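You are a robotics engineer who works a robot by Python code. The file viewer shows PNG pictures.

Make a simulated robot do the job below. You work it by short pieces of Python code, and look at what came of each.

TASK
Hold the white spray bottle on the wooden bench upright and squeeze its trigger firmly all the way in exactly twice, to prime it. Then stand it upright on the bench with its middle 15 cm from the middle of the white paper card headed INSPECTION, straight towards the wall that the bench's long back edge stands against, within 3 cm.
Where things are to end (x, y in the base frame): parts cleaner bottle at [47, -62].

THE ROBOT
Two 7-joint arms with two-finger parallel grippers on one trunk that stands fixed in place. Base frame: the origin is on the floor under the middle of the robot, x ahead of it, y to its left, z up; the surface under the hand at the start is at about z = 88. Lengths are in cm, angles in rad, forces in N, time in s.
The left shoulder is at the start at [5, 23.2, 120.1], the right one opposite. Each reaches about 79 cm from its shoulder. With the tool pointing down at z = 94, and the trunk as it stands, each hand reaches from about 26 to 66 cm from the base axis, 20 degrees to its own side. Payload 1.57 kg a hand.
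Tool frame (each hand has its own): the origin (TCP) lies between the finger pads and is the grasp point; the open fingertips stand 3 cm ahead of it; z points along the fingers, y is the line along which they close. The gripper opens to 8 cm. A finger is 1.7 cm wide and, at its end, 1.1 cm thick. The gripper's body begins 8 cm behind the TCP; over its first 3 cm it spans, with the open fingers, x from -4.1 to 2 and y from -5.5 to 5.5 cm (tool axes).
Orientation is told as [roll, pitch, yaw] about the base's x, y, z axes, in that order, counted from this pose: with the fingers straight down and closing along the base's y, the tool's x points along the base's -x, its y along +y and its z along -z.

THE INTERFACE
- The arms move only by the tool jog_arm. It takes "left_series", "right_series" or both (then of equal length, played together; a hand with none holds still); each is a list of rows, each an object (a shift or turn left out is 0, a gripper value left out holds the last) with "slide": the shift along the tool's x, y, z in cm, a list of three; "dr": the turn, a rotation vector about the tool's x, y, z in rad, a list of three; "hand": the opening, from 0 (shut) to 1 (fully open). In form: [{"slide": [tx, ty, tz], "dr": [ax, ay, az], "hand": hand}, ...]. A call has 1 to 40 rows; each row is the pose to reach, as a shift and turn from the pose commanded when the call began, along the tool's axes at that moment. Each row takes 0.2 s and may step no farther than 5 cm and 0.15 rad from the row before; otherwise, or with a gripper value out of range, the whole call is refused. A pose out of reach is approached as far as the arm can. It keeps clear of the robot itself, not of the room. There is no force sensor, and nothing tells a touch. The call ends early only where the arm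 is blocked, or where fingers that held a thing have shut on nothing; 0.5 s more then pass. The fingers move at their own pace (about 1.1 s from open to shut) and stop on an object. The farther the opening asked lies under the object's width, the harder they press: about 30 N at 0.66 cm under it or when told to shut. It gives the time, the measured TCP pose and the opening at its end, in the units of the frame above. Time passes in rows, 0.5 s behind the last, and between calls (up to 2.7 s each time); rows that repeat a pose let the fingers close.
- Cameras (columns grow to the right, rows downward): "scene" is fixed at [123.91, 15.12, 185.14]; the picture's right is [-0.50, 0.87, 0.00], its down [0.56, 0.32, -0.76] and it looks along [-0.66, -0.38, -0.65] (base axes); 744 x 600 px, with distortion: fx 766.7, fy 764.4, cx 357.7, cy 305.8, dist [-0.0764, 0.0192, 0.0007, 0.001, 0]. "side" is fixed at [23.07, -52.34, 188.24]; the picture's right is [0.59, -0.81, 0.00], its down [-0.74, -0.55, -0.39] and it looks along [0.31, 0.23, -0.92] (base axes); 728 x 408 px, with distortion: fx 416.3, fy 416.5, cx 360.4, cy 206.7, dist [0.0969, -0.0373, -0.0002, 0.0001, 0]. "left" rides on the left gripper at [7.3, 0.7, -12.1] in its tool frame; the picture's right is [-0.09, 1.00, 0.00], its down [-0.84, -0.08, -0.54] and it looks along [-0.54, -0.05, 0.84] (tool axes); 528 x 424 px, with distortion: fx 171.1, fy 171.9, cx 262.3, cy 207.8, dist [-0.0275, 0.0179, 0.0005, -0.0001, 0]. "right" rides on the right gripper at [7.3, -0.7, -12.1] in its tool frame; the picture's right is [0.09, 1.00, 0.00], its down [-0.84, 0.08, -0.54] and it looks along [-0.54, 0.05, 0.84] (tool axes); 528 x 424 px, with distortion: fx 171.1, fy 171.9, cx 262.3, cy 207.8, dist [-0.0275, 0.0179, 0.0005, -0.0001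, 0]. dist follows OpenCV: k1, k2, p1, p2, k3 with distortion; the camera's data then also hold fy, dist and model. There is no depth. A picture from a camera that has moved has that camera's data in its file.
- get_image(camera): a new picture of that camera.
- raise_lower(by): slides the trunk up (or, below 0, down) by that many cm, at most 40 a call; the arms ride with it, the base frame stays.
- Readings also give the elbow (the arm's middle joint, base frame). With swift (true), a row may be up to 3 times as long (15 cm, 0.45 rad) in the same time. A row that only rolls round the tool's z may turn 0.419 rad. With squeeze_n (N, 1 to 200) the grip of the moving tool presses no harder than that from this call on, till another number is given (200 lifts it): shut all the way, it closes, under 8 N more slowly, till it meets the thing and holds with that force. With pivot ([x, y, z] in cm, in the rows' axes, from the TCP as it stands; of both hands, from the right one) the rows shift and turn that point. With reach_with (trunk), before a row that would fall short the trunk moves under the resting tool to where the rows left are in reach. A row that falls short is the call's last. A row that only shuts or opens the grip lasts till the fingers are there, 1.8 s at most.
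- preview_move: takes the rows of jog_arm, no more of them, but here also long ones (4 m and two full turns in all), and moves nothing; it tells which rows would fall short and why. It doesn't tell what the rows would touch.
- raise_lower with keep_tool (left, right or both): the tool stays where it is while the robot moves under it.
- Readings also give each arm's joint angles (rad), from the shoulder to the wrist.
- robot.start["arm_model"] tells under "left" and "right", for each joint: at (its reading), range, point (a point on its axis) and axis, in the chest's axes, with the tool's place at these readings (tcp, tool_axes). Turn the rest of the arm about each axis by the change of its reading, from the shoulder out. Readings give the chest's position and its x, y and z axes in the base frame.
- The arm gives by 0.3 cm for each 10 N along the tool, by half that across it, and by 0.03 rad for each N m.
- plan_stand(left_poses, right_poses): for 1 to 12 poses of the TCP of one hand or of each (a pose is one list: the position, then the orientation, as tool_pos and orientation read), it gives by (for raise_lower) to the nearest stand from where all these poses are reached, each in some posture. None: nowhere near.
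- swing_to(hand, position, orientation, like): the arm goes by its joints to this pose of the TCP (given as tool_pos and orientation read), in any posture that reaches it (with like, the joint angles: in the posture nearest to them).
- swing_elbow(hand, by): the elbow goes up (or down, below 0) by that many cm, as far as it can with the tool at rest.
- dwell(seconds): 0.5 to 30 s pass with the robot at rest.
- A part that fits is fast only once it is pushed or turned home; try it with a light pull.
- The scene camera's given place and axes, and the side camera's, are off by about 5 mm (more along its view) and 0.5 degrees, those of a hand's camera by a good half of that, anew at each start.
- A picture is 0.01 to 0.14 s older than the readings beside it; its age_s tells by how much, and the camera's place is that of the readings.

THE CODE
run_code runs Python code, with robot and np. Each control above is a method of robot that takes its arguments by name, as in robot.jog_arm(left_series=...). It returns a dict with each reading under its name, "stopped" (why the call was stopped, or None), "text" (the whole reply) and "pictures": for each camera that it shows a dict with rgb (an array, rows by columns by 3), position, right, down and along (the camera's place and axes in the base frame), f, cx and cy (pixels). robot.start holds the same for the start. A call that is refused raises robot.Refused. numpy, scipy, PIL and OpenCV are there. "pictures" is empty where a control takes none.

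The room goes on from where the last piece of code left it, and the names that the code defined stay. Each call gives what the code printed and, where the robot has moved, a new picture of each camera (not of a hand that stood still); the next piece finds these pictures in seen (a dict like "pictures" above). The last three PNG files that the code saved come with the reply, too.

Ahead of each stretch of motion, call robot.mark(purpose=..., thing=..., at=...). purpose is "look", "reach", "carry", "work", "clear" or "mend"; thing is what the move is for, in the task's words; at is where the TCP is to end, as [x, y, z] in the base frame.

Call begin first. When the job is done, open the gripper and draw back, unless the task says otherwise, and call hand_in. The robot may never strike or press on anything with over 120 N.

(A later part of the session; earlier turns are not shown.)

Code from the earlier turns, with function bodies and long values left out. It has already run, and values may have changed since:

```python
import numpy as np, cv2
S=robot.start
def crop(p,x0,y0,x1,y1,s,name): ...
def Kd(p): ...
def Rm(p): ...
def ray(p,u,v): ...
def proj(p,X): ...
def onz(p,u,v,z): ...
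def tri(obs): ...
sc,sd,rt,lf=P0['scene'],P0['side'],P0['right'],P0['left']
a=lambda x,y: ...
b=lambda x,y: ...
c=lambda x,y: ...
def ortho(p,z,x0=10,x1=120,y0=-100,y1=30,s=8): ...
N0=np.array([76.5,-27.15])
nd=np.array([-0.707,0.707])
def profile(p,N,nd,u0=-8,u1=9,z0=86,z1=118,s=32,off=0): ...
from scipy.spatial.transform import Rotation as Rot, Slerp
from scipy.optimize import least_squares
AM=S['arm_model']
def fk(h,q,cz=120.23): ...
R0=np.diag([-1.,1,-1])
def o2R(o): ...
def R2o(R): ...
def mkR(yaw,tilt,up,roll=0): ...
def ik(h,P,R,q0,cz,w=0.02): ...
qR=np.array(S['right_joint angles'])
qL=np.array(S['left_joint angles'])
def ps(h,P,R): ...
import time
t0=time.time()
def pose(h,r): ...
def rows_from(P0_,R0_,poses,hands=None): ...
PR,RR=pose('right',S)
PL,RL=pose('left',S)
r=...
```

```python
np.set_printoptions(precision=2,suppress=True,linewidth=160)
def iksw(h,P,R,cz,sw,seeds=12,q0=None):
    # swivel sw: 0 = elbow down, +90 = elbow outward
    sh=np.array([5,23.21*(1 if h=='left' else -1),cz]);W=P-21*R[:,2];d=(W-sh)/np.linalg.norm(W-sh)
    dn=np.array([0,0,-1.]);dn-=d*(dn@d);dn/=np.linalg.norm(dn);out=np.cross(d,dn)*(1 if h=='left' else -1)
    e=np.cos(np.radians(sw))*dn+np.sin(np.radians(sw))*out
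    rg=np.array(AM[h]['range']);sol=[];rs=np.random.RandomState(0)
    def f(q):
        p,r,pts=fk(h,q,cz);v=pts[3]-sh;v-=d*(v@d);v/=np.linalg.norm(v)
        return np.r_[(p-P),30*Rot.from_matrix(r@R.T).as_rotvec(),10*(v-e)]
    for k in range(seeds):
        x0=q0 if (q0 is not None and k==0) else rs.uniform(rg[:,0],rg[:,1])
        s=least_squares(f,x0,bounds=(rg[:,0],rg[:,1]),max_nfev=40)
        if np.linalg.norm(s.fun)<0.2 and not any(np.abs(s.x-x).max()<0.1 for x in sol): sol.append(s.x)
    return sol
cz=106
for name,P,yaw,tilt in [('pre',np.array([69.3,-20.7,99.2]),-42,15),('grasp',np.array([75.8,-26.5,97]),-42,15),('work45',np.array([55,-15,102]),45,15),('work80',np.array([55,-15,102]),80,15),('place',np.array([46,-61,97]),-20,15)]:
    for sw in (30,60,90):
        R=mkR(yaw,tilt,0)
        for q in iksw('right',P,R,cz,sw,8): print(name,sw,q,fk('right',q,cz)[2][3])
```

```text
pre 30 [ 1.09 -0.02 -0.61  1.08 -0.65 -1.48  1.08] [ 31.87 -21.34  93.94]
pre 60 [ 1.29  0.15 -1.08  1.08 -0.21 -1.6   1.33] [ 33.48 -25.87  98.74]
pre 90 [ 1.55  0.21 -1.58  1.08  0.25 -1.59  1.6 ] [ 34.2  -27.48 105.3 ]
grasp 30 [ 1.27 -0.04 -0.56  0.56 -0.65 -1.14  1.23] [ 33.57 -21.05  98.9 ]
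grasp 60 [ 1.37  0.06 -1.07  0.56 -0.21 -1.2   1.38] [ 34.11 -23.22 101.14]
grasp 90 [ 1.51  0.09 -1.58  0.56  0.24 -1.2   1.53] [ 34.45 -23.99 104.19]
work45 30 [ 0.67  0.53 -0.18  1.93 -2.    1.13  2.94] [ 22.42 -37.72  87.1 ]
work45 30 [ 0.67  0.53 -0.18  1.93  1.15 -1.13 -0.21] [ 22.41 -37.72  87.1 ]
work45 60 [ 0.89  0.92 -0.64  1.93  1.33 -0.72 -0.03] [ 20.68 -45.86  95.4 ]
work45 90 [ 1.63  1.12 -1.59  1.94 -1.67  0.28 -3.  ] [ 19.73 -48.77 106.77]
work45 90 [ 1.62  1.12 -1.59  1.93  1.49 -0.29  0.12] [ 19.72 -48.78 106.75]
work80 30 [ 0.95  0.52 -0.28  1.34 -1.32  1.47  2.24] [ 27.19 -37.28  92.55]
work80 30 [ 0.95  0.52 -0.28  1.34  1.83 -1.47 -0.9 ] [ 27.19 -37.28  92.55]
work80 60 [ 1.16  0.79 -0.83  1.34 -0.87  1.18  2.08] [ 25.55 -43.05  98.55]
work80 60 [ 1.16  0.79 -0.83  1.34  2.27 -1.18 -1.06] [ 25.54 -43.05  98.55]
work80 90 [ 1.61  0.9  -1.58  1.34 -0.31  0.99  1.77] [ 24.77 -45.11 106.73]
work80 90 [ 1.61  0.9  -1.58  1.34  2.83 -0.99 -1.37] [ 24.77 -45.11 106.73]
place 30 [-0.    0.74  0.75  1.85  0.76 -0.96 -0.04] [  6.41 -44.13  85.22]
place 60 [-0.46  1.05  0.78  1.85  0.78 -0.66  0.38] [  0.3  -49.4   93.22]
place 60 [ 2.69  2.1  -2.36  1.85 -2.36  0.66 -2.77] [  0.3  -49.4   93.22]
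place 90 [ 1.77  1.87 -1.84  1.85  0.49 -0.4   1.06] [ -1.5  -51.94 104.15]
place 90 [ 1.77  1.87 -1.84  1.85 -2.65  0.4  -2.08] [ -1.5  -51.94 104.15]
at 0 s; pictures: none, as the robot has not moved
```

```python
cz=105.2
Rg=mkR(-43,17,0);Pg=np.r_[N0,96.9]-Rg[:,2]*0.8
for back in (10.5,14):
  Ppre=Pg-back*Rg[:,2]
  for sw in (40,70):
    q1=iksw('right',Ppre,Rg,cz,sw,1,np.array([1.29,.15,-1.08,1.08,-.21,-1.6,1.33]))[0];print('pre',Ppre,q1)
    p0=fk('right',qR,cz)[0]
    for s in np.linspace(0,1,9):
        p,r,pts=fk('right',qR+(q1-qR)*s,cz);d=(Ppre-p0)/np.linalg.norm(Ppre-p0)
        print('  ',p,r[:,2],'elb',pts[3],'wr',pts[5],'dev',np.linalg.norm(np.cross(p-p0,d)).round(1))
for yaw in (-45,-20):
  for up in (0,1):
    for sw in (60,90,120):
        for q in iksw('left',np.array([55,-15,113.]),mkR(yaw,5,up),cz,sw,8): print('L',yaw,up,sw,q)
crop(sd,300,215,420,320,8,'a.png');crop(sc,270,60,370,200,6,'b.png')
```

```text
pre [ 68.6  -19.78 100.2 ] [ 1.2   0.02 -0.76  1.07 -0.47 -1.6   1.13]
   [ 36.69 -43.22 109.27] [-0. -0. -1.] elb [ 30.91 -17.89 118.3 ] wr [ 36.69 -43.18 130.27] dev 0.0
   [ 32.04 -54.12 117.8 ] [-0.23 -0.63 -0.74] elb [ 32.07 -18.65 116.04] wr [ 36.86 -40.86 133.36] dev 8.5
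   [ 29.8  -56.13 133.61] [-0.4  -0.91 -0.09] elb [ 33.02 -19.3  113.61] wr [ 38.19 -36.97 135.45] dev 21.7
   [ 34.43 -47.42 148.67] [-0.3  -0.74  0.6 ] elb [ 33.75 -19.86 110.99] wr [ 40.62 -31.88 135.98] dev 37.5
   [ 46.08 -32.32 154.4 ] [ 0.11 -0.3   0.95] elb [ 34.22 -20.36 108.2 ] wr [ 43.85 -26.06 134.48] dev 47.2
   [ 60.19 -18.51 147.26] [0.61 0.07 0.79] elb [ 34.42 -20.83 105.24] wr [ 47.4  -20.05 130.68] dev 44.9
   [ 70.56 -12.08 130.82] [0.95 0.11 0.3 ] elb [ 34.29 -21.29 102.15] wr [ 50.66 -14.39 124.53] dev 31.6
   [ 73.3  -13.91 112.96] [ 0.97 -0.21 -0.16] elb [ 33.81 -21.79  98.97] wr [ 53.01  -9.59 116.25] dev 14.2
   [ 68.6  -19.78 100.2 ] [ 0.7  -0.65 -0.29] elb [ 32.95 -22.35  95.75] wr [ 53.91  -6.08 106.33] dev 0.0
pre [ 68.6  -19.78 100.2 ] [ 1.41  0.16 -1.23  1.07 -0.01 -1.66  1.39]
   [ 36.69 -43.22 109.27] [-0. -0. -1.] elb [ 30.91 -17.89 118.3 ] wr [ 36.69 -43.18 130.27] dev 0.0
   [ 31.55 -54.66 120.22] [-0.17 -0.67 -0.72] elb [ 31.78 -19.11 116.9 ] wr [ 35.05 -40.61 135.43] dev 10.3
   [ 27.37 -55.29 138.33] [-0.36 -0.93 -0.04] elb [ 32.56 -20.17 115.31] wr [ 34.95 -35.72 139.15] dev 25.4
   [ 29.56 -43.2  154.75] [-0.33 -0.66  0.67] elb [ 33.25 -21.12 113.5 ] wr [ 36.56 -29.26 140.68] dev 43.3
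   [ 39.9  -24.19 160.33] [ 0.01 -0.1   1.  ] elb [ 33.82 -22.   111.46] wr [ 39.68 -22.16 139.42] dev 54.5
   [ 54.68  -8.21 151.5 ] [0.52 0.34 0.78] elb [ 34.24 -22.88 109.19] wr [ 43.78 -15.43 135.07] dev 52.1
   [ 67.17  -2.86 132.7 ] [0.91 0.34 0.24] elb [ 34.47 -23.81 106.71] wr [ 48.08 -10.03 127.71] dev 36.6
   [ 72.07  -8.71 113.09] [ 0.97 -0.09 -0.23] elb [ 34.45 -24.86 104.05] wr [ 51.71  -6.75 117.84] dev 16.2
   [ 68.6  -19.78 100.2 ] [ 0.7  -0.65 -0.29] elb [ 34.12 -26.06 101.3 ] wr [ 53.91  -6.08 106.33] dev 0.0
pre [ 66.15 -17.5  101.23] [ 1.18 -0.   -0.77  1.18 -0.49 -1.71  1.1 ]
   [ 36.69 -43.22 109.27] [-0. -0. -1.] elb [ 30.91 -17.89 118.3 ] wr [ 36.69 -43.18 130.27] dev 0.0
   [ 31.74 -54.25 117.85] [-0.23 -0.64 -0.73] elb [ 32.08 -18.57 115.98] wr [ 36.61 -40.86 133.27] dev 8.0
   [ 29.17 -56.07 133.89] [-0.4  -0.91 -0.07] elb [ 33.03 -19.13 113.49] wr [ 37.67 -36.92 135.36] dev 21.8
   [ 33.6  -46.92 149.06] [-0.3  -0.72  0.62] elb [ 33.75 -19.61 110.8 ] wr [ 39.8  -31.72 135.96] dev 38.0
   [ 45.07 -31.43 154.69] [ 0.11 -0.27  0.96] elb [ 34.21 -20.02 107.95] wr [ 42.71 -25.7  134.63] dev 47.4
   [ 58.88 -17.44 147.45] [0.62 0.09 0.78] elb [ 34.38 -20.4  104.93] wr [ 45.93 -19.38 131.04] dev 44.4
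   [ 68.82 -10.9  131.2 ] [0.95 0.11 0.29] elb [ 34.21 -20.78 101.78] wr [ 48.87 -13.29 125.13] dev 30.8
   [ 71.16 -12.35 113.76] [ 0.96 -0.21 -0.16] elb [ 33.68 -21.19  98.53] wr [ 50.9   -7.95 117.09] dev 13.7
   [ 66.15 -17.5  101.23] [ 0.7  -0.65 -0.29] elb [ 32.75 -21.67  95.26] wr [ 51.46  -3.79 107.36] dev 0.0
pre [ 66.15 -17.5  101.23] [ 1.42  0.15 -1.23  1.18 -0.01 -1.78  1.39]
   [ 36.69 -43.22 109.27] [-0. -0. -1.] elb [ 30.91 -17.89 118.3 ] wr [ 36.69 -43.18 130.27] dev 0.0
   [ 31.24 -54.85 120.26] [-0.17 -0.67 -0.72] elb [ 31.78 -19.07 116.91] wr [ 34.73 -40.68 135.35] dev 9.9
   [ 26.59 -55.37 138.58] [-0.37 -0.93 -0.03] elb [ 32.55 -20.09 115.32] wr [ 34.25 -35.83 139.1 ] dev 25.7
   [ 28.32 -42.87 155.13] [-0.34 -0.65  0.68] elb [ 33.23 -20.99 113.53] wr [ 35.45 -29.32 140.77] dev 44.1
   [ 38.27 -23.42 160.69] [ 0.   -0.07  1.  ] elb [ 33.8  -21.83 111.5 ] wr [ 38.17 -22.03 139.73] dev 55.0
   [ 52.74  -7.15 151.86] [0.52 0.37 0.77] elb [ 34.23 -22.67 109.24] wr [ 41.9  -14.96 135.66] dev 51.7
   [ 64.97  -1.58 133.25] [0.91 0.36 0.22] elb [ 34.47 -23.56 106.76] wr [ 45.92  -9.07 128.56] dev 35.7
   [ 69.7   -7.06 113.98] [ 0.97 -0.09 -0.23] elb [ 34.46 -24.57 104.12] wr [ 49.36  -5.15 118.86] dev 15.4
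   [ 66.15 -17.5  101.23] [ 0.7  -0.65 -0.29] elb [ 34.16 -25.73 101.38] wr [ 51.46  -3.8  107.36] dev 0.0
L -45 0 60 [ 1.38  0.08 -1.02  1.59 -2.65  0.86 -2.42]
L -45 0 60 [ 1.38  0.08 -1.02  1.59  0.5  -0.86  0.72]
L -45 0 90 [ 1.73  0.2  -1.45  1.59  0.51 -0.67  1.21]
L -45 0 90 [ 1.73  0.2  -1.45  1.59 -2.63  0.67 -1.94]
L -45 0 120 [ 2.1   0.17 -1.89  1.59  0.34 -0.51  1.83]
L -45 0 120 [ 2.1   0.17 -1.89  1.59 -2.8   0.51 -1.31]
L -45 1 60 [ 1.38  0.08 -1.02  1.59 -2.65  0.86  0.72]
L -45 1 60 [ 1.38  0.08 -1.02  1.59  0.5  -0.86 -2.42]
L -45 1 90 [ 1.73  0.2  -1.44  1.59 -2.63  0.67  1.21]
L -45 1 90 [ 1.73  0.2  -1.44  1.59  0.51 -0.67 -1.94]
L -45 1 120 [ 2.1   0.17 -1.89  1.59 -2.8   0.51  1.83]
L -45 1 120 [ 2.1   0.17 -1.89  1.59  0.34 -0.51 -1.31]
L -20 0 60 [ 1.39 -0.15 -1.06  1.54  0.03 -1.32  1.  ]
L -20 0 90 [ 1.73 -0.03 -1.42  1.54  0.3  -1.26  1.38]
L -20 0 90 [ 1.73 -0.03 -1.42  1.54 -2.84  1.26 -1.76]
L -20 0 120 [ 2.09 -0.04 -1.79  1.54  0.54 -1.11  1.74]
L -20 0 120 [ 2.09 -0.04 -1.79  1.54 -2.61  1.11 -1.4 ]
L -20 1 60 [ 1.39 -0.15 -1.06  1.54  0.03 -1.32 -2.14]
L -20 1 90 [ 1.73 -0.03 -1.42  1.54 -2.84  1.26  1.38]
L -20 1 90 [ 1.73 -0.03 -1.42  1.54  0.3  -1.26 -1.76]
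L -20 1 120 [ 2.09 -0.04 -1.79  1.54 -2.61  1.11  1.74]
L -20 1 120 [ 2.09 -0.04 -1.79  1.54  0.54 -1.11 -1.4 ]
at 0 s; pictures: a.png, b.png
```

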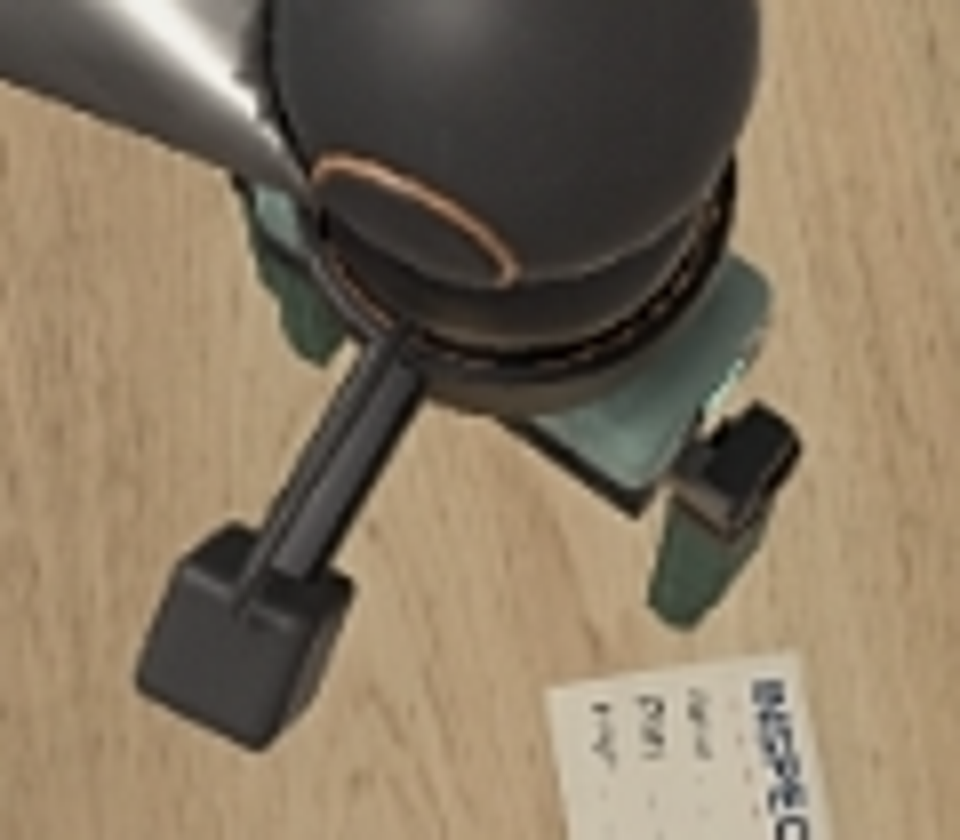

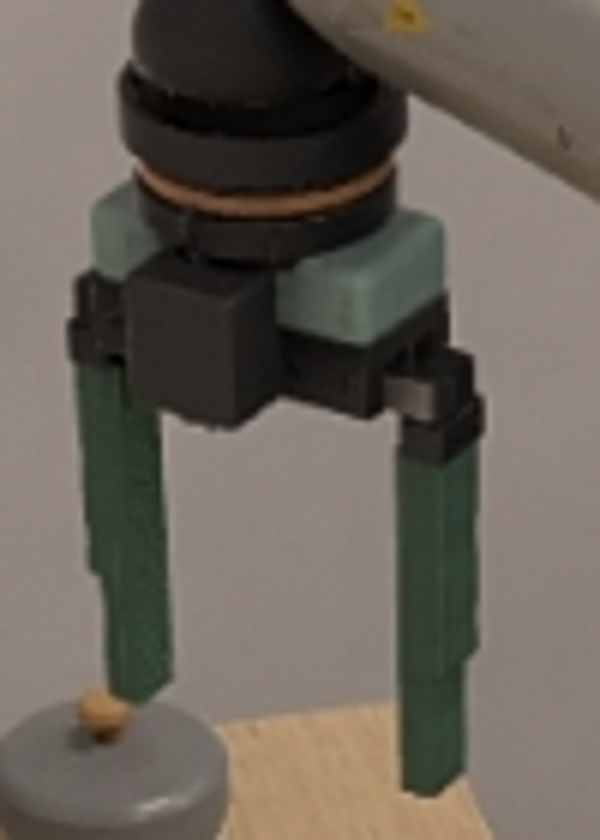

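```python
for z_ in (136.5,137.5,138.5): print([RR.T@(onz(sd,u,v,z_)-PR) for u,v in [(317,300.1),(332,308.2)]])
from scipy.optimize import minimize
def rotm(ax,a):
    K=np.array([[0,-ax[2],ax[1]],[ax[2],0,-ax[0]],[-ax[1],ax[0],0]]);a=a[:,None,None]
    return np.eye(3)+np.sin(a)*K+(1-np.cos(a))*(K@K)
def fkb(h,Q,cz):
    m=AM[h];n=len(Q);R=np.tile(np.eye(3),(n,1,1));t=np.tile([0,0,cz*1.],(n,1));pts=[]
    for i in range(7):
        p=np.array(m['point'][i]);ax=np.array(m['axis'][i]);ax=ax/np.linalg.norm(ax)
        pts.append(R@p+t);Ri=rotm(ax,Q[:,i]-m['at'][i])
        t=t+np.einsum('nij,nj->ni',R,p-Ri@p);R=R@Ri
    return R@np.array(m['tcp'])+t,R@np.array(m['tool_axes']).T,np.stack(pts,1)
def seg(h,qa,qb,cz,n=15):
    Q=qa+(qb-qa)*np.linspace(0,1,n)[:,None];p,r,pts=fkb(h,Q,cz)
    L=np.linalg.norm(np.diff(p,axis=0),axis=1).sum()
    A=np.arccos(np.clip((np.einsum('nij,nij->n',r[1:],r[:-1])-1)/2,-1,1)).sum()
    d=p[-1]-p[0];s=np.clip((p-p[0])@d/(d@d+1e-9),0,1);dev=np.linalg.norm(p-p[0]-s[:,None]*d,axis=1).max()
    sink=min(p[0,2],p[-1,2])-p[:,2].min()
    return L,A,dev,sink,p,r,pts
rg=np.array(AM['right']['range'])
res=[]
for cz in (120.2,105.2):
  Ppre=Pg-14*Rg[:,2]
  qe=iksw('right',Ppre,Rg,cz,45,1,np.array([1.29,.15,-1.08,1.08,-.21,-1.6,1.33]))[0]
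  def cost(v,pr=False):
    c=0
    for qa,qb in ((qR,v),(v,qe)):
        L,A,dev,sink,p,r,pts=seg('right',qa,qb,cz)
        c+=L+10*A+5*max(0,dev-17)**2+5*max(0,sink-3)**2+3*np.abs(qb-qa).max()
        c+=(np.maximum(0,99-p[:,2])**2).sum()+(np.maximum(0,100-pts[:,5,2])**2).sum()+(np.maximum(0,95-pts[:,3,2])**2).sum()
        db=np.hypot(np.linalg.norm(p[:,:2]-N0,axis=1),np.maximum(0,p[:,2]-112));c+=3*(np.maximum(0,15-db)**2).sum()
        if pr: print(round(L),round(A,2),round(dev,1),round(sink,1))
    return c
  rs=np.random.RandomState(1);best=[]
  for k in range(8):
    s=minimize(cost,np.clip((qR+qe)/2+rs.randn(7)*.7,rg[:,0]+.1,rg[:,1]-.1),bounds=list(zip(rg[:,0]+.12,rg[:,1]-.12)),method='L-BFGS-B',options=dict(maxiter=60));best.append((s.fun,s.x))
  best.sort(key=lambda x:x[0]);print(cz,[round(b[0]) for b in best]);v=best[0][1];cost(v,True);p,r,pts=fk('right',v,cz);print(v,p,r[:,2],r[:,0],pts[3],pts[5],qe)
  res.append((cz,v,qe))
```

```text
[array([  9.41,   0.63, -12.33]), array([  9.09,  -1.45, -12.33])]
[array([  9.49,   0.44, -13.33]), array([  9.18,  -1.6 , -13.33])]
[array([  9.57,   0.25, -14.33]), array([  9.26,  -1.75, -14.33])]
120.2 [173, 173, 173, 173, 173, 190, 286, 307]
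46 3.33 8.6 0.0
53 2.52 17.1 0.0
[ 0.59 -0.26  0.47  1.28 -0.31  1.08  1.05] [ 54.91 -30.81 119.36] [ 0.27 -0.25  0.93] [ 0.73  0.68 -0.03] [ 22.35 -16.43  97.31] [ 49.31 -25.55  99.82] [ 0.98  0.04 -0.95  1.06 -0.51 -1.57  1.42]
105.2 [178, 178, 178, 178, 187, 194, 212, 237]
56 3.23 15.1 0.0
44 2.56 17.1 0.0
[ 1.13 -0.28  0.31  0.73 -0.04  1.09  0.95] [ 64.78 -21.24 119.22] [ 0.25 -0.32  0.92] [0.48 0.86 0.17] [ 31.55 -15.62  94.77] [ 59.61 -14.53 100.  ] [ 1.21  0.03 -0.84  1.18 -0.41 -1.73  1.15]
at 0 s; pictures: none, as the robot has not moved
```

```python
def interp(Pa,Ra,Pb,Rb,n,ease=True):
    rv=Rot.from_matrix(Ra.T@Rb).as_rotvec();out=[]
    for i in range(1,n+1):
        s=i/n
        if ease: s=0.5*s+0.5*(3*s*s-2*s**3)
        out.append((Pa+(Pb-Pa)*s,Ra@Rot.from_rotvec(rv*s).as_matrix()))
    return out
def simik(h,q,poses,cz):
    rg=np.array(AM[h]['range']);q=q.copy();out=[]
    for P,R in poses:
        for it in range(25):
            Q=np.vstack([q,q+1e-5*np.eye(7)]);p,r,_=fkb(h,Q,cz)
            e=np.r_[P-p[0],30*Rot.from_matrix(R@r[0].T).as_rotvec()]
            if np.linalg.norm(e)<0.02: break
            J=np.hstack([(p[1:]-p[0]),30*Rot.from_matrix(r[1:]@r[0].T).as_rotvec()]).T/1e-5
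            dq=J.T@np.linalg.solve(J@J.T+0.5*np.eye(6),e);dq*=min(1,0.1/np.abs(dq).max());q=q+dq
        out.append(q.copy())
    return np.array(out)
for B in ([55,-14],[52,-10]):
  for yaw in (-45,-25,-5):
    for tilt in (8,18):
        R=mkR(yaw,tilt,0);P=np.r_[B,118.];Pm=P-14*R[:,2]
        poses=interp(PL,RL,Pm,R,14)+interp(Pm,R,P,R,5)
        r=robot.preview_move(left_series=rows_from(PL,RL,poses))
        Q=simik('left',qL,poses,120.2)
        print(B,yaw,tilt,r['text'][:150],Q[13],Q[-1])
```

```text
[55, -14] -45 8 every row is in reach [ 1.7   0.64 -1.59  2.25 -2.86  0.83 -1.67] [ 1.63  0.25 -1.62  1.67 -2.9   0.64 -1.69]
[55, -14] -45 18 every row is in reach [ 1.83  0.59 -1.52  2.15 -2.38  0.86 -1.92] [ 1.71  0.22 -1.59  1.62 -2.49  0.68 -1.99]
[55, -14] -25 8 every row is in reach [ 2.1   0.15 -1.85  2.22 -2.72  1.43 -1.14] [ 1.95  0.   -1.94  1.65 -2.81  1.06 -1.22]
[55, -14] -25 18 every row is in reach [ 2.14  0.21 -1.7   2.13 -2.4   1.31 -1.36] [ 1.95  0.02 -1.83  1.6  -2.54  1.   -1.48]
[55, -14] -5 8 every row is in reach [ 2.34 -0.31 -1.87  1.87 -2.24  1.63 -0.92] [ 2.15 -0.32 -2.11  1.45 -2.41  1.28 -1.05]
[55, -14] -5 18 left hand would fall short: row 11, 12, 13, 14, 15, 16, 17, 18, 19 (row 11: the arm would meet the other arm; short by 0.5 cm and 0.052 rad; another p [ 2.34 -0.21 -1.76  1.8  -2.08  1.54 -1.12] [ 2.12 -0.26 -1.99  1.41 -2.26  1.23 -1.26]
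[52, -10] -45 8 every row is in reach [ 1.69  0.81 -1.57  2.42 -2.84  0.84 -1.69] [ 1.62  0.4  -1.6   1.89 -2.91  0.71 -1.71]
[52, -10] -45 18 every row is in reach [ 1.83  0.76 -1.48  2.32 -2.34  0.88 -1.94] [ 1.69  0.38 -1.56  1.84 -2.52  0.75 -1.97]
[52, -10] -25 8 every row is in reach [ 2.12  0.26 -1.84  2.41 -2.71  1.52 -1.12] [ 1.98  0.14 -1.94  1.89 -2.84  1.15 -1.2 ]
[52, -10] -25 18 every row is in reach [ 2.16  0.33 -1.66  2.32 -2.37  1.38 -1.33] [ 1.97  0.17 -1.81  1.84 -2.57  1.09 -1.44]
[52, -10] -5 8 every row is in reach [ 2.38 -0.23 -1.83  2.08 -2.21  1.72 -0.83] [ 2.22 -0.2  -2.1   1.71 -2.43  1.37 -0.96]
[52, -10] -5 18 every row is in reach [ 2.38 -0.11 -1.71  2.01 -2.05  1.61 -1.04] [ 2.18 -0.13 -1.97  1.68 -2.29  1.32 -1.16]
at 0 s; pictures: scene, side
```

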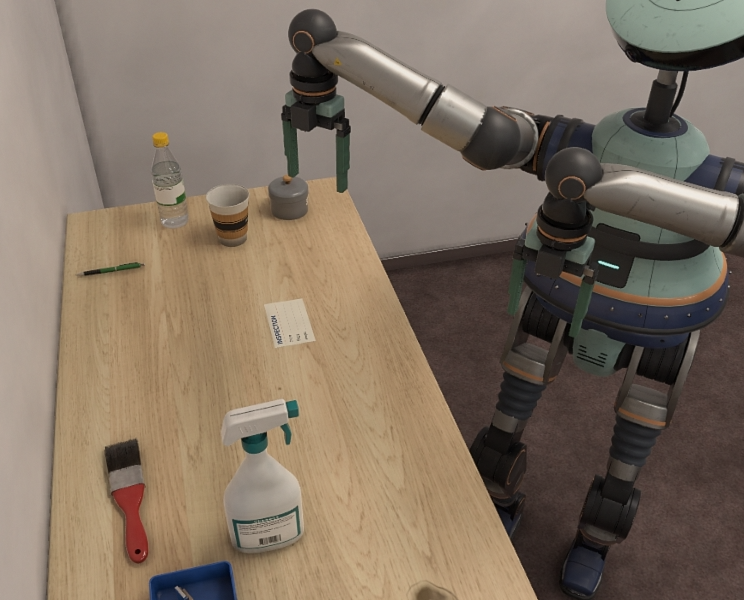

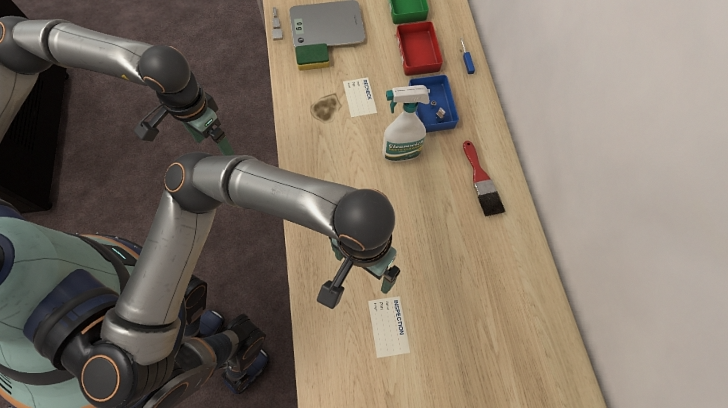

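```python
cz=120.2
Rg=mkR(-43,17,0);Pg=np.r_[N0,96.9]-Rg[:,2]*0.8
Ppre=Pg-13*Rg[:,2];Phi=Ppre+[0,0,14]
qe=iksw('right',Phi,Rg,cz,58,1,np.array([1.29,.15,-1.08,1.08,-.21,-1.6,1.33]))[0]
def cost(v,pr=False):
    c=0
    for qa,qb in ((qR,v),(v,qe)):
        L,A,dev,sink,p,r,pts=seg('right',qa,qb,cz)
        c+=L+10*A+5*max(0,dev-16)**2+5*max(0,sink-2)**2+3*np.abs(qb-qa).max()
        db=np.hypot(np.linalg.norm(p[:,:2]-N0,axis=1),np.maximum(0,p[:,2]-115));c+=3*(np.maximum(0,13-db)**2).sum()
        if pr:
            print(round(L),round(A,2),round(dev,1),round(sink,1))
            for i in range(0,15,2): print('  ',p[i],r[i][:,2],pts[i,3],pts[i,5],db[i].round(1))
    return c
s=minimize(cost,res[1][1],bounds=list(zip(rg[:,0]+.15,rg[:,1]-.15)),method='L-BFGS-B');qv=s.x;print(qv,qe);cost(qv,True)
RLr=mkR(-15,15,0);PLr=np.array([47,14,118.])
posesL=interp(PL,RL,PLr,RLr,12)
print(robot.preview_move(left_series=rows_from(PL,RL,posesL))['text'],simik('left',qL,posesL,cz)[-1])
```

```text
[ 0.9  -0.25  0.66  0.47 -0.35  1.8   0.96] [ 1.3   0.11 -1.05  1.15 -0.21 -1.73  1.29]
39 3.06 6.6 0.0
   [ 36.69 -43.22 124.27] [-0. -0. -1.] [ 30.91 -17.89 133.3 ] [ 36.69 -43.18 145.27] 43.9
   [ 35.64 -44.86 123.87] [-0.35 -0.21 -0.91] [ 32.59 -17.81 129.18] [ 43.08 -40.5  143.02] 45.4
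   [ 35.89 -45.61 124.89] [-0.63 -0.4  -0.66] [ 33.63 -17.72 124.84] [ 49.22 -37.2  138.77] 45.7
   [ 38.04 -44.96 126.37] [-0.78 -0.55 -0.29] [ 33.98 -17.62 120.39] [ 54.48 -33.42 132.48] 43.9
   [ 42.11 -42.51 127.03] [-0.77 -0.63  0.13] [ 33.64 -17.5  115.93] [ 58.24 -29.34 124.34] 39.5
   [ 47.42 -38.07 125.6 ] [-0.6  -0.61  0.52] [ 32.62 -17.37 111.58] [ 59.92 -25.15 114.75] 32.8
   [ 52.65 -31.74 121.19] [-0.31 -0.51  0.8 ] [ 30.93 -17.23 107.43] [ 59.07 -21.04 104.3 ] 25.1
   [ 56.11 -23.92 113.62] [ 0.03 -0.32  0.95] [ 28.61 -17.07 103.59] [ 55.43 -17.21  93.74] 20.6
48 2.71 16.1 0.0
   [ 56.11 -23.92 113.62] [ 0.03 -0.32  0.95] [ 28.61 -17.07 103.59] [ 55.43 -17.21  93.74] 20.6
   [ 65.39 -21.45 120.03] [ 0.35 -0.13  0.93] [ 29.81 -18.16 105.03] [ 58.03 -18.62 100.57] 13.5
   [ 72.49 -17.05 123.76] [0.62 0.07 0.78] [ 30.83 -19.2  106.49] [ 59.37 -18.45 107.42] 14.0
   [ 77.01 -12.83 124.39] [0.83 0.19 0.52] [ 31.67 -20.23 107.92] [ 59.48 -16.81 113.54] 17.1
   [ 78.77 -10.51 122.54] [0.96 0.17 0.2 ] [ 32.37 -21.26 109.32] [ 58.51 -14.06 118.3 ] 18.4
   [ 77.68 -10.95 119.46] [ 1.   -0.01 -0.09] [ 32.91 -22.34 110.65] [ 56.76 -10.69 121.24] 16.8
   [ 73.68 -13.91 116.59] [ 0.91 -0.32 -0.27] [ 33.33 -23.48 111.94] [ 54.54  -7.28 122.15] 13.6
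   [ 66.85 -18.15 114.93] [ 0.7  -0.65 -0.29] [ 33.63 -24.7  113.17] [ 52.16  -4.45 121.07] 13.2
every row is in reach [ 1.9   1.01 -1.77  2.47 -2.72  1.16 -1.59]
at 0 s; pictures: scene, side
```

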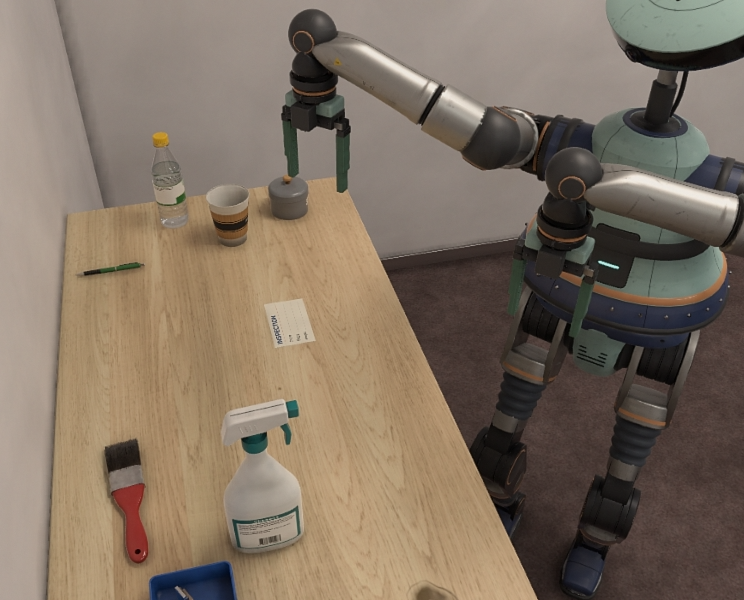

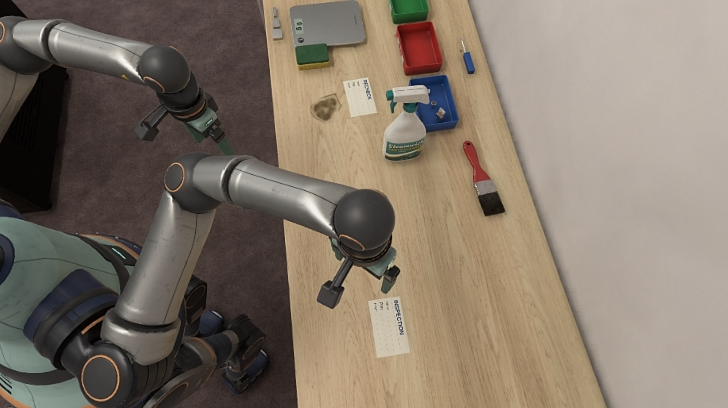

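```python
def cost(v,pr=False):
    c=0
    for qa,qb in ((qR,v),(v,qe)):
        L,A,dev,sink,p,r,pts=seg('right',qa,qb,cz)
        c+=L+10*A+5*max(0,dev-16)**2+5*max(0,sink-2)**2+3*np.abs(qb-qa).max()+2*(np.maximum(0,105-pts[:,5,2])**2).sum()
        db=np.hypot(np.linalg.norm(p[:,:2]-N0,axis=1),np.maximum(0,p[:,2]-115));c+=3*(np.maximum(0,13-db)**2).sum()
        if pr:
            print(round(L),round(A,2),round(dev,1),round(sink,1))
            for i in range(0,15,2): print('  ',p[i],r[i][:,2],pts[i,3],pts[i,5],db[i].round(1))
    return c
lo=rg[:,0]+.18;lo[3]=.75
s=minimize(cost,res[1][1],bounds=list(zip(lo,rg[:,1]-.18)),method='L-BFGS-B');qv=s.x;print(qv,qe);cost(qv,True)
RLr=mkR(-15,18,0);PLr=np.array([50,13,118.])
posesL=interp(PL,RL,PLr,RLr,12)
print(robot.preview_move(left_series=rows_from(PL,RL,posesL))['text'],simik('left',qL,posesL,cz)[-1])
```

```text
[ 0.99 -0.22  0.61  0.75 -0.5   1.09  1.  ] [ 1.3   0.11 -1.05  1.15 -0.21 -1.73  1.29]
57 3.48 14.1 0.0
   [ 36.69 -43.22 124.27] [-0. -0. -1.] [ 30.91 -17.89 133.3 ] [ 36.69 -43.18 145.27] 43.9
   [ 34.57 -47.15 124.66] [-0.34 -0.29 -0.9 ] [ 32.49 -17.93 129.55] [ 41.66 -41.13 143.48] 47.5
   [ 34.06 -49.74 127.7 ] [-0.6  -0.53 -0.6 ] [ 33.54 -17.96 125.6 ] [ 46.62 -38.64 140.34] 49.7
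   [ 36.4  -50.19 132.06] [-0.71 -0.69 -0.17] [ 34.01 -17.96 121.53] [ 51.23 -35.79 135.75] 49.3
   [ 42.   -47.98 135.71] [-0.62 -0.73  0.29] [ 33.91 -17.96 117.43] [ 55.09 -32.69 129.71] 45.3
   [ 50.16 -43.04 136.47] [-0.36 -0.65  0.67] [ 33.23 -17.94 113.37] [ 57.78 -29.44 122.39] 37.5
   [ 59.18 -35.8  132.68] [ 0.01 -0.46  0.89] [ 31.97 -17.9  109.44] [ 58.93 -26.17 114.02] 26.2
   [ 66.75 -27.14 123.73] [ 0.4  -0.2   0.89] [ 30.16 -17.86 105.72] [ 58.25 -22.99 104.98] 13.1
39 2.17 16.1 0.0
   [ 66.75 -27.14 123.73] [ 0.4  -0.2   0.89] [ 30.16 -17.86 105.72] [ 58.25 -22.99 104.98] 13.1
   [ 72.18 -23.37 127.46] [ 0.62 -0.06  0.78] [ 31.   -18.82 106.94] [ 59.09 -22.03 111.1 ] 13.7
   [ 75.92 -19.02 128.89] [0.8  0.04 0.59] [ 31.71 -19.75 108.13] [ 59.06 -19.95 116.41] 16.1
   [ 77.85 -15.26 128.  ] [0.93 0.08 0.36] [ 32.3  -20.67 109.27] [ 58.31 -17.01 120.51] 17.7
   [ 77.93 -13.03 125.24] [0.99 0.03 0.1 ] [ 32.77 -21.6  110.35] [ 57.05 -13.56 123.1 ] 17.5
   [ 76.12 -12.9  121.47] [ 0.98 -0.14 -0.12] [ 33.15 -22.56 111.35] [ 55.47 -10.03 124.03] 15.7
   [ 72.4  -14.83 117.73] [ 0.89 -0.38 -0.27] [ 33.43 -23.59 112.29] [ 53.8   -6.85 123.3 ] 13.3
   [ 66.85 -18.15 114.93] [ 0.7  -0.65 -0.29] [ 33.63 -24.7  113.17] [ 52.16  -4.45 121.07] 13.2
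every row is in reach [ 1.9   0.93 -1.75  2.33 -2.62  1.11 -1.65]
at 0 s; pictures: scene, side
```

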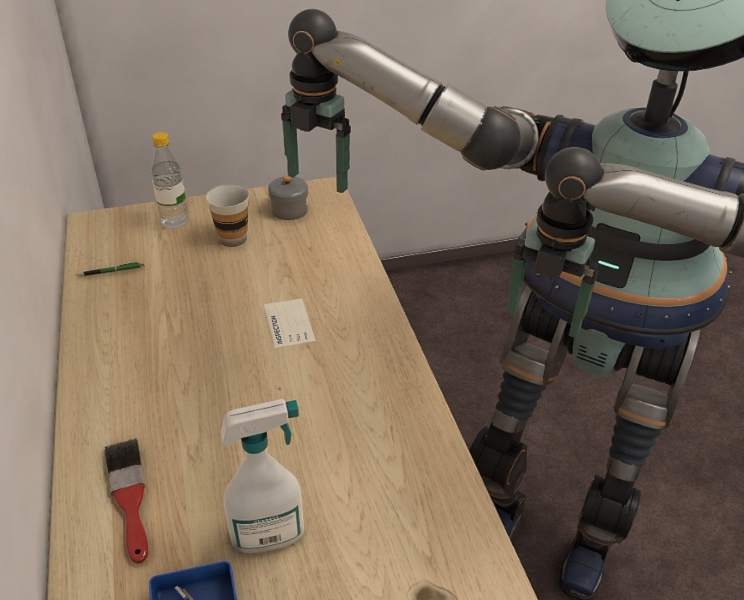

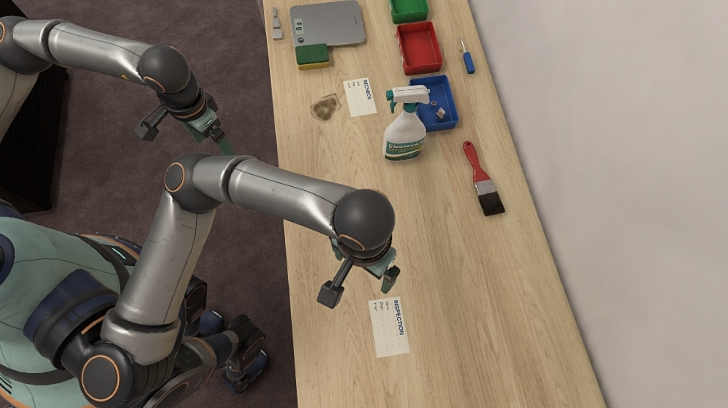

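```python
bp=np.array([np.r_[N0+nd*u,z] for u in (-4,0,4,6) for z in (100,104,108,112,115)])
tp=np.array([[9.5,-.7,-13.3],[8,-.7,-11.5],[0,5,3],[0,-5,3],[2,5.5,-8],[2,-5.5,-8],[-4,5.5,-8],[-4,-5.5,-8],[0,5,-3],[0,-5,-3]])
for qa,qb in ((qR,qv),(qv,qe)):
    L,A,dev,sink,p,r,pts=seg('right',qa,qb,cz,41)
    W=p[:,None]+np.einsum('nij,kj->nki',r,tp)
    print(np.linalg.norm(W[:,:,None]-bp,axis=-1).min(axis=(0,2)))
fl=lambda v:[float(x) for x in v]
robot.mark(purpose='reach',thing='spray bottle trigger (left hand to its waiting pose, making room for the right arm)',at=fl(PLr))
r=robot.jog_arm(left_series=rows_from(PL,RL,posesL));print(r['text'])
```

```text
[ 5.52  5.32 15.54 11.38 11.72  6.27 15.66 12.13 12.83  8.37]
[ 6.65  5.61  6.53  2.11 11.41  3.35 14.62  8.49 11.18  6.87]
time_s: 2.9
left_tool_pos: [50.08, 13.02, 117.95]
left_orientation: [0.001, -1.26, -0.258]
left_grip_width: 7.99
left_joint angles: [1.895, 0.93, -1.744, 2.33, -2.628, 1.117, -1.649]
left_elbow: [23.47, 45.6, 125.71]
right_tool_pos: [36.76, -43.26, 124.2]
right_orientation: [-0.001, -0.003, 0.0]
right_grip_width: 7.99
right_joint angles: [2.021, -0.246, 1.274, 1.499, 1.127, 1.972, 1.728]
right_elbow: [30.9, -17.74, 133.11]
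left joints allow a turn about the tool's z of: [1.92, -5.585]
trunk travel left (down, up): [-37.0, 7.3]
chest position: [-0.07, 0.07, 120.16]
chest axes: [[1.0, 0.0, 0.0], [0.0, 1.0, 0.0001], [0.0, -0.0001, 1.0]]
at 3 s; pictures: scene, left, side
```

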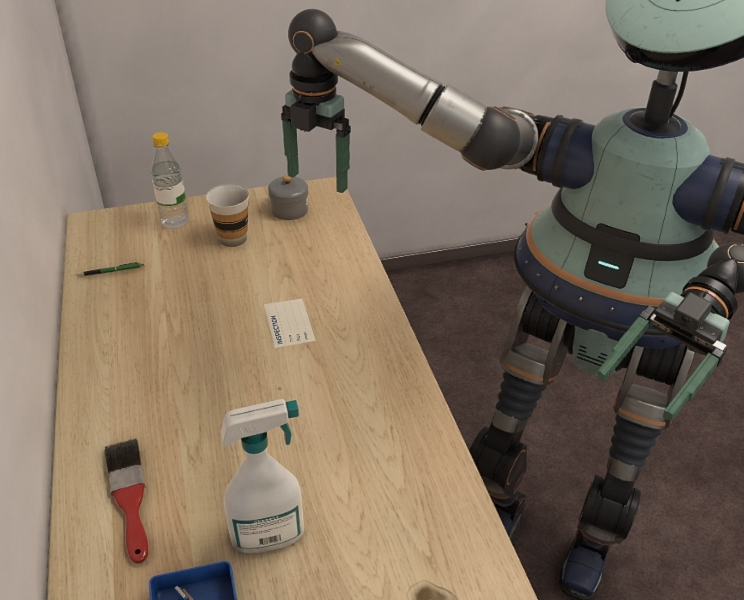

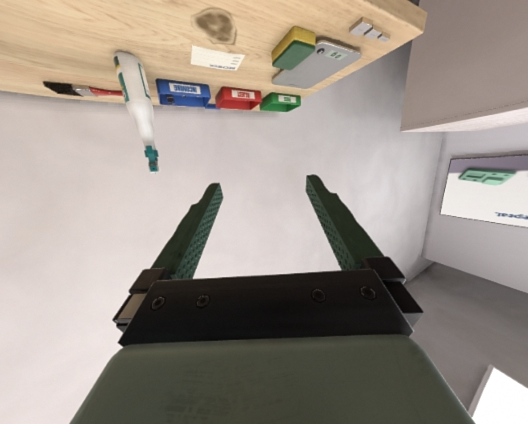

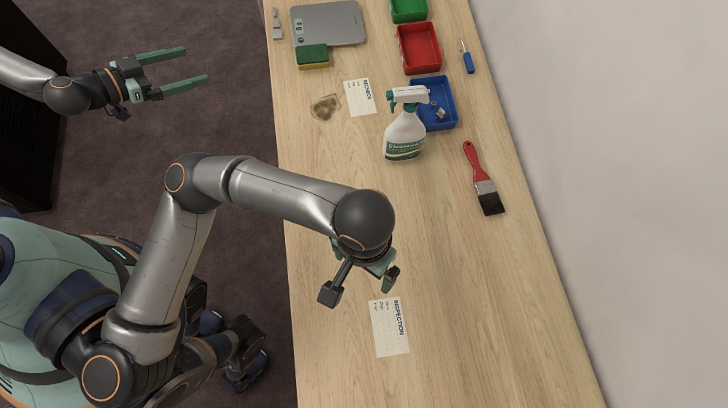

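```python
last=r
Ppre=Pg-14.5*Rg[:,2];Phi=Ppre+[0,0,14]
qe=iksw('right',Phi,Rg,cz,58,1,qe)[0]
def cost(v,pr=False):
    c=0
    for qa,qb in ((qR,v),(v,qe)):
        L,A,dev,sink,p,r,pts=seg('right',qa,qb,cz,29)
        c+=L+10*A+5*max(0,dev-16)**2+5*max(0,sink-2)**2+3*np.abs(qb-qa).max()+2*(np.maximum(0,103-pts[:,5,2])**2).sum()+2*(np.maximum(0,100-pts[:,3,2])**2).sum()
        W=p[:,None]+np.einsum('nij,kj->nki',r,tp);db=np.linalg.norm(W[:,:,None]-bp,axis=-1).min(axis=2)
        c+=3*(np.maximum(0,7.5-db)**2).sum()
        if pr:
            print(round(L),round(A,2),round(dev,1),round(sink,1),db.min(0))
            for i in range(0,29,4): print('  ',p[i],r[i][:,2],pts[i,3],pts[i,5],db[i].min().round(1))
    return c
s=minimize(cost,qv,bounds=list(zip(lo,rg[:,1]-.18)),method='L-BFGS-B');qv=s.x;print(qv,qe);cost(qv,True)
```

```text
[ 0.73 -0.22  0.52  1.65  0.3   0.17  1.48] [ 1.29  0.1  -1.05  1.19 -0.21 -1.78  1.28]
51 3.2 16.1 1.6 [23.25 23.25 33.58 24.49 30.62 20.31 32.7  23.27 31.68 22.72]
   [ 36.69 -43.22 124.27] [-0. -0. -1.] [ 30.91 -17.89 133.3 ] [ 36.69 -43.18 145.27] 38.9
   [ 34.12 -49.63 122.71] [-0.24 -0.34 -0.91] [ 32.82 -17.92 128.53] [ 39.07 -42.43 141.81] 39.5
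   [ 32.06 -54.47 124.52] [-0.44 -0.62 -0.65] [ 33.85 -17.93 123.49] [ 41.25 -41.35 138.09] 42.2
   [ 32.25 -57.   128.52] [-0.52 -0.81 -0.26] [ 33.98 -17.92 118.33] [ 43.17 -39.93 134.05] 44.7
   [ 35.6  -56.86 132.72] [-0.44 -0.89  0.15] [ 33.18 -17.89 113.21] [ 44.75 -38.22 129.62] 43.6
   [ 41.86 -54.17 134.95] [-0.19 -0.85  0.48] [ 31.48 -17.84 108.31] [ 45.85 -36.22 124.81] 37.8
   [ 49.72 -49.4  133.45] [ 0.16 -0.73  0.66] [ 28.92 -17.78 103.78] [ 46.33 -33.97 119.62] 29.8
   [ 57.19 -43.32 127.48] [ 0.53 -0.56  0.63] [ 25.58 -17.71  99.77] [ 46.04 -31.5  114.17] 20.3
61 2.93 16.0 0.1 [21.55 20.51  7.51  6.45 17.7  13.26 17.3  11.76 12.53 11.85]
   [ 57.19 -43.32 127.48] [ 0.53 -0.56  0.63] [ 25.58 -17.71  99.77] [ 46.04 -31.5  114.17] 20.3
   [ 64.4  -31.59 131.83] [ 0.76 -0.24  0.6 ] [ 27.39 -18.64 101.52] [ 48.44 -26.45 119.19] 14.1
   [ 68.44 -20.02 132.36] [0.89 0.05 0.44] [ 28.97 -19.55 103.37] [ 49.65 -21.03 123.03] 11.8
   [ 70.18 -11.18 129.33] [0.96 0.22 0.19] [ 30.32 -20.46 105.29] [ 50.05 -15.7  125.4 ] 12.6
   [ 70.55  -6.75 124.21] [ 0.98  0.2  -0.1 ] [ 31.46 -21.38 107.24] [ 50.06 -10.9  126.22] 14.0
   [ 70.02  -7.08 119.11] [ 0.95 -0.   -0.31] [ 32.38 -22.34 109.21] [ 50.06  -7.04 125.63] 12.1
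   [ 68.55 -11.19 115.87] [ 0.87 -0.32 -0.38] [ 33.1  -23.36 111.17] [ 50.35  -4.49 123.92] 7.4
   [ 65.8  -17.17 115.37] [ 0.7  -0.65 -0.29] [ 33.63 -24.45 113.12] [ 51.11  -3.47 121.5 ] 7.5
at 3 s; pictures: none, as the robot has not moved
```

```python
robot.mark(purpose='reach',thing='white spray bottle',at=fl(Pg))
pv,rv_,_=fk('right',qv,cz);rv_=Rot.from_matrix(rv_).as_matrix()
r=robot.swing_to(hand='right',position=fl(pv),orientation=fl(R2o(rv_)),like=fl(qv));print(r['text'])
if r['stopped'] is None and np.abs(np.array(r['right_joint angles'])-qv).max()<0.25:
    r=robot.swing_to(hand='right',position=fl(Phi),orientation=fl(R2o(Rg)),like=fl(qe));print(r['text'])
last=r
```

```text
Traceback (most recent call last):
  File "code16", line 4, in <module>
    r=robot.swing_to(hand='right',position=fl(pv),orientation=fl(R2o(rv_)),like=fl(qv));print(r['text'])
Refused: it found no way there; nothing moved
at 3 s; pictures: scene, side
```

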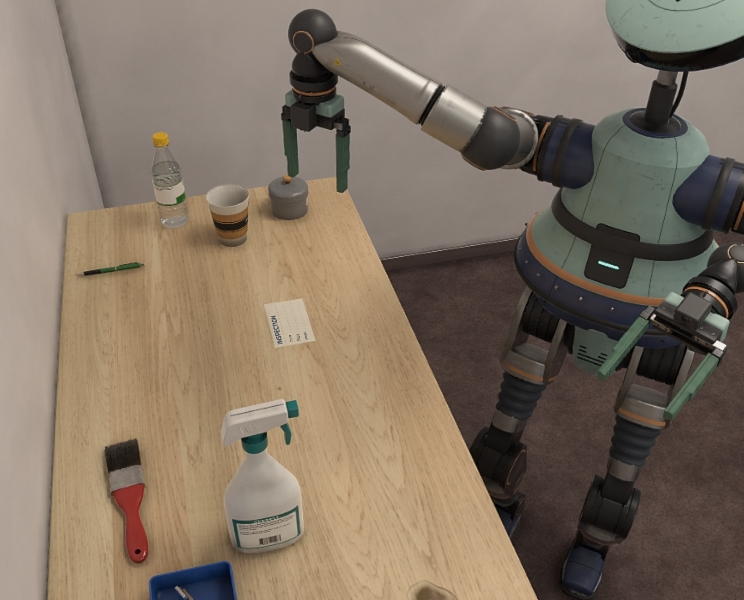

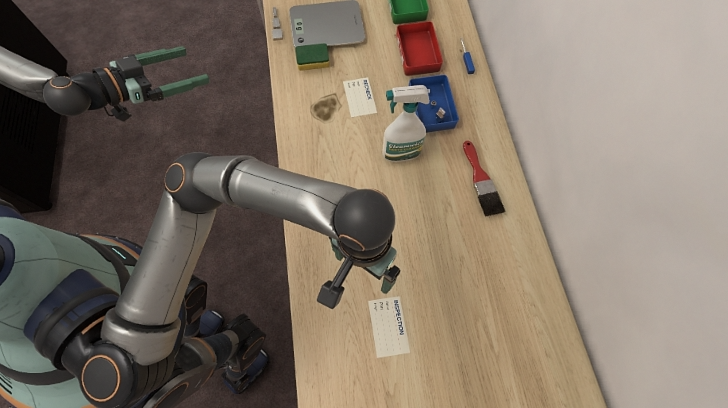

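```python
lo[1]=0.1
best=[]
rs=np.random.RandomState(2)
for k in range(6):
    s=minimize(cost,np.clip(qv+rs.randn(7)*.4*(k>0),lo,rg[:,1]-.18),bounds=list(zip(lo,rg[:,1]-.18)),method='L-BFGS-B');best.append((s.fun,s.x));print(round(s.fun),s.x)
best.sort(key=lambda x:x[0]);qv=best[0][1];cost(qv,True)
```

```text
186 [ 0.98  0.1   1.51  1.38  1.47 -1.52  1.12]
215 [0.74 0.1  0.41 1.49 1.4  0.43 1.96]
209 [ 0.85  0.1   0.64  2.32 -0.58 -0.96  1.12]
192 [ 1.14  0.1   1.4   1.12  1.61 -1.46  1.52]
217 [0.74 0.1  0.42 1.33 2.08 0.51 1.66]
215 [0.74 0.1  0.41 1.49 1.4  0.43 1.96]
50 3.3 16.0 0.0 [48.88 47.75 39.23 35.48 43.15 40.36 38.03 38.8  40.6  37.93]
   [ 36.69 -43.22 124.27] [-0. -0. -1.] [ 30.91 -17.89 133.3 ] [ 36.69 -43.18 145.27] 38.9
   [ 39.23 -54.27 120.27] [-0.03 -0.43 -0.9 ] [ 32.8  -19.35 129.33] [ 39.84 -45.22 139.21] 38.4
   [ 41.52 -63.48 119.5 ] [-0.01 -0.77 -0.63] [ 34.01 -20.82 125.08] [ 41.8  -47.21 132.77] 41.7
   [ 43.97 -69.42 120.91] [ 0.07 -0.97 -0.25] [ 34.5  -22.29 120.67] [ 42.51 -49.15 126.19] 45.3
   [ 46.51 -71.28 123.  ] [ 0.21 -0.96  0.16] [ 34.24 -23.76 116.23] [ 42.01 -51.03 119.71] 43.6
   [ 48.58 -69.   124.16] [ 0.39 -0.77  0.5 ] [ 33.25 -25.22 111.9 ] [ 40.34 -52.85 113.56] 41.1
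   [ 49.26 -63.34 123.08] [ 0.55 -0.42  0.72] [ 31.56 -26.68 107.81] [ 37.61 -54.61 107.95] 39.2
   [ 47.5  -55.74 119.09] [0.64 0.03 0.76] [ 29.23 -28.13 104.08] [ 33.95 -56.29 103.06] 35.5
50 3.41 8.2 1.6 [23.16 20.83  7.37  7.33 14.82 15.63 12.29 13.25  9.88 10.92]
   [ 47.5  -55.74 119.09] [0.64 0.03 0.76] [ 29.23 -28.13 104.08] [ 33.95 -56.29 103.06] 35.5
   [ 56.68 -44.9  123.54] [0.75 0.41 0.52] [ 30.31 -27.96 105.78] [ 40.94 -53.56 112.68] 22.5
   [ 62.3  -33.74 123.9 ] [0.75 0.65 0.13] [ 31.25 -27.55 107.43] [ 46.56 -47.38 121.17] 12.3
   [ 65.08 -24.94 121.18] [ 0.7   0.65 -0.3 ] [ 32.03 -26.96 108.97] [ 50.44 -38.62 127.45] 7.5
   [ 66.14 -19.75 117.36] [ 0.65  0.42 -0.64] [ 32.64 -26.26 110.32] [ 52.51 -28.5  130.73] 7.4
   [ 66.41 -17.84 114.49] [ 0.64  0.03 -0.77] [ 33.09 -25.55 111.46] [ 53.01 -18.41 130.65] 7.6
   [ 66.32 -17.64 113.85] [ 0.66 -0.38 -0.64] [ 33.41 -24.92 112.38] [ 52.36  -9.68 127.37] 7.4
   [ 65.8  -17.17 115.37] [ 0.7  -0.65 -0.29] [ 33.63 -24.45 113.12] [ 51.11  -3.47 121.5 ] 7.5
at 3 s; pictures: none, as the robot has not moved
```

```python
robot.mark(purpose='reach',thing='white spray bottle',at=fl(Pg))
pv,rv_,_=fk('right',qv,cz);rv_=Rot.from_matrix(rv_).as_matrix()
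r=robot.swing_to(hand='right',position=fl(pv),orientation=fl(R2o(rv_)),like=fl(qv));print(r['text']);last=r
if r['stopped'] is None and np.abs(np.array(r['right_joint angles'])-qv).max()<0.15:
    r=robot.swing_to(hand='right',position=fl(Phi),orientation=fl(R2o(Rg)),like=fl(qe));print(r['text'])
last=r
```

```text
Traceback (most recent call last):
  File "code18", line 4, in <module>
    r=robot.swing_to(hand='right',position=fl(pv),orientation=fl(R2o(rv_)),like=fl(qv));print(r['text']);last=r
Refused: it found no way there; nothing moved
at 3 s; pictures: scene, side
```

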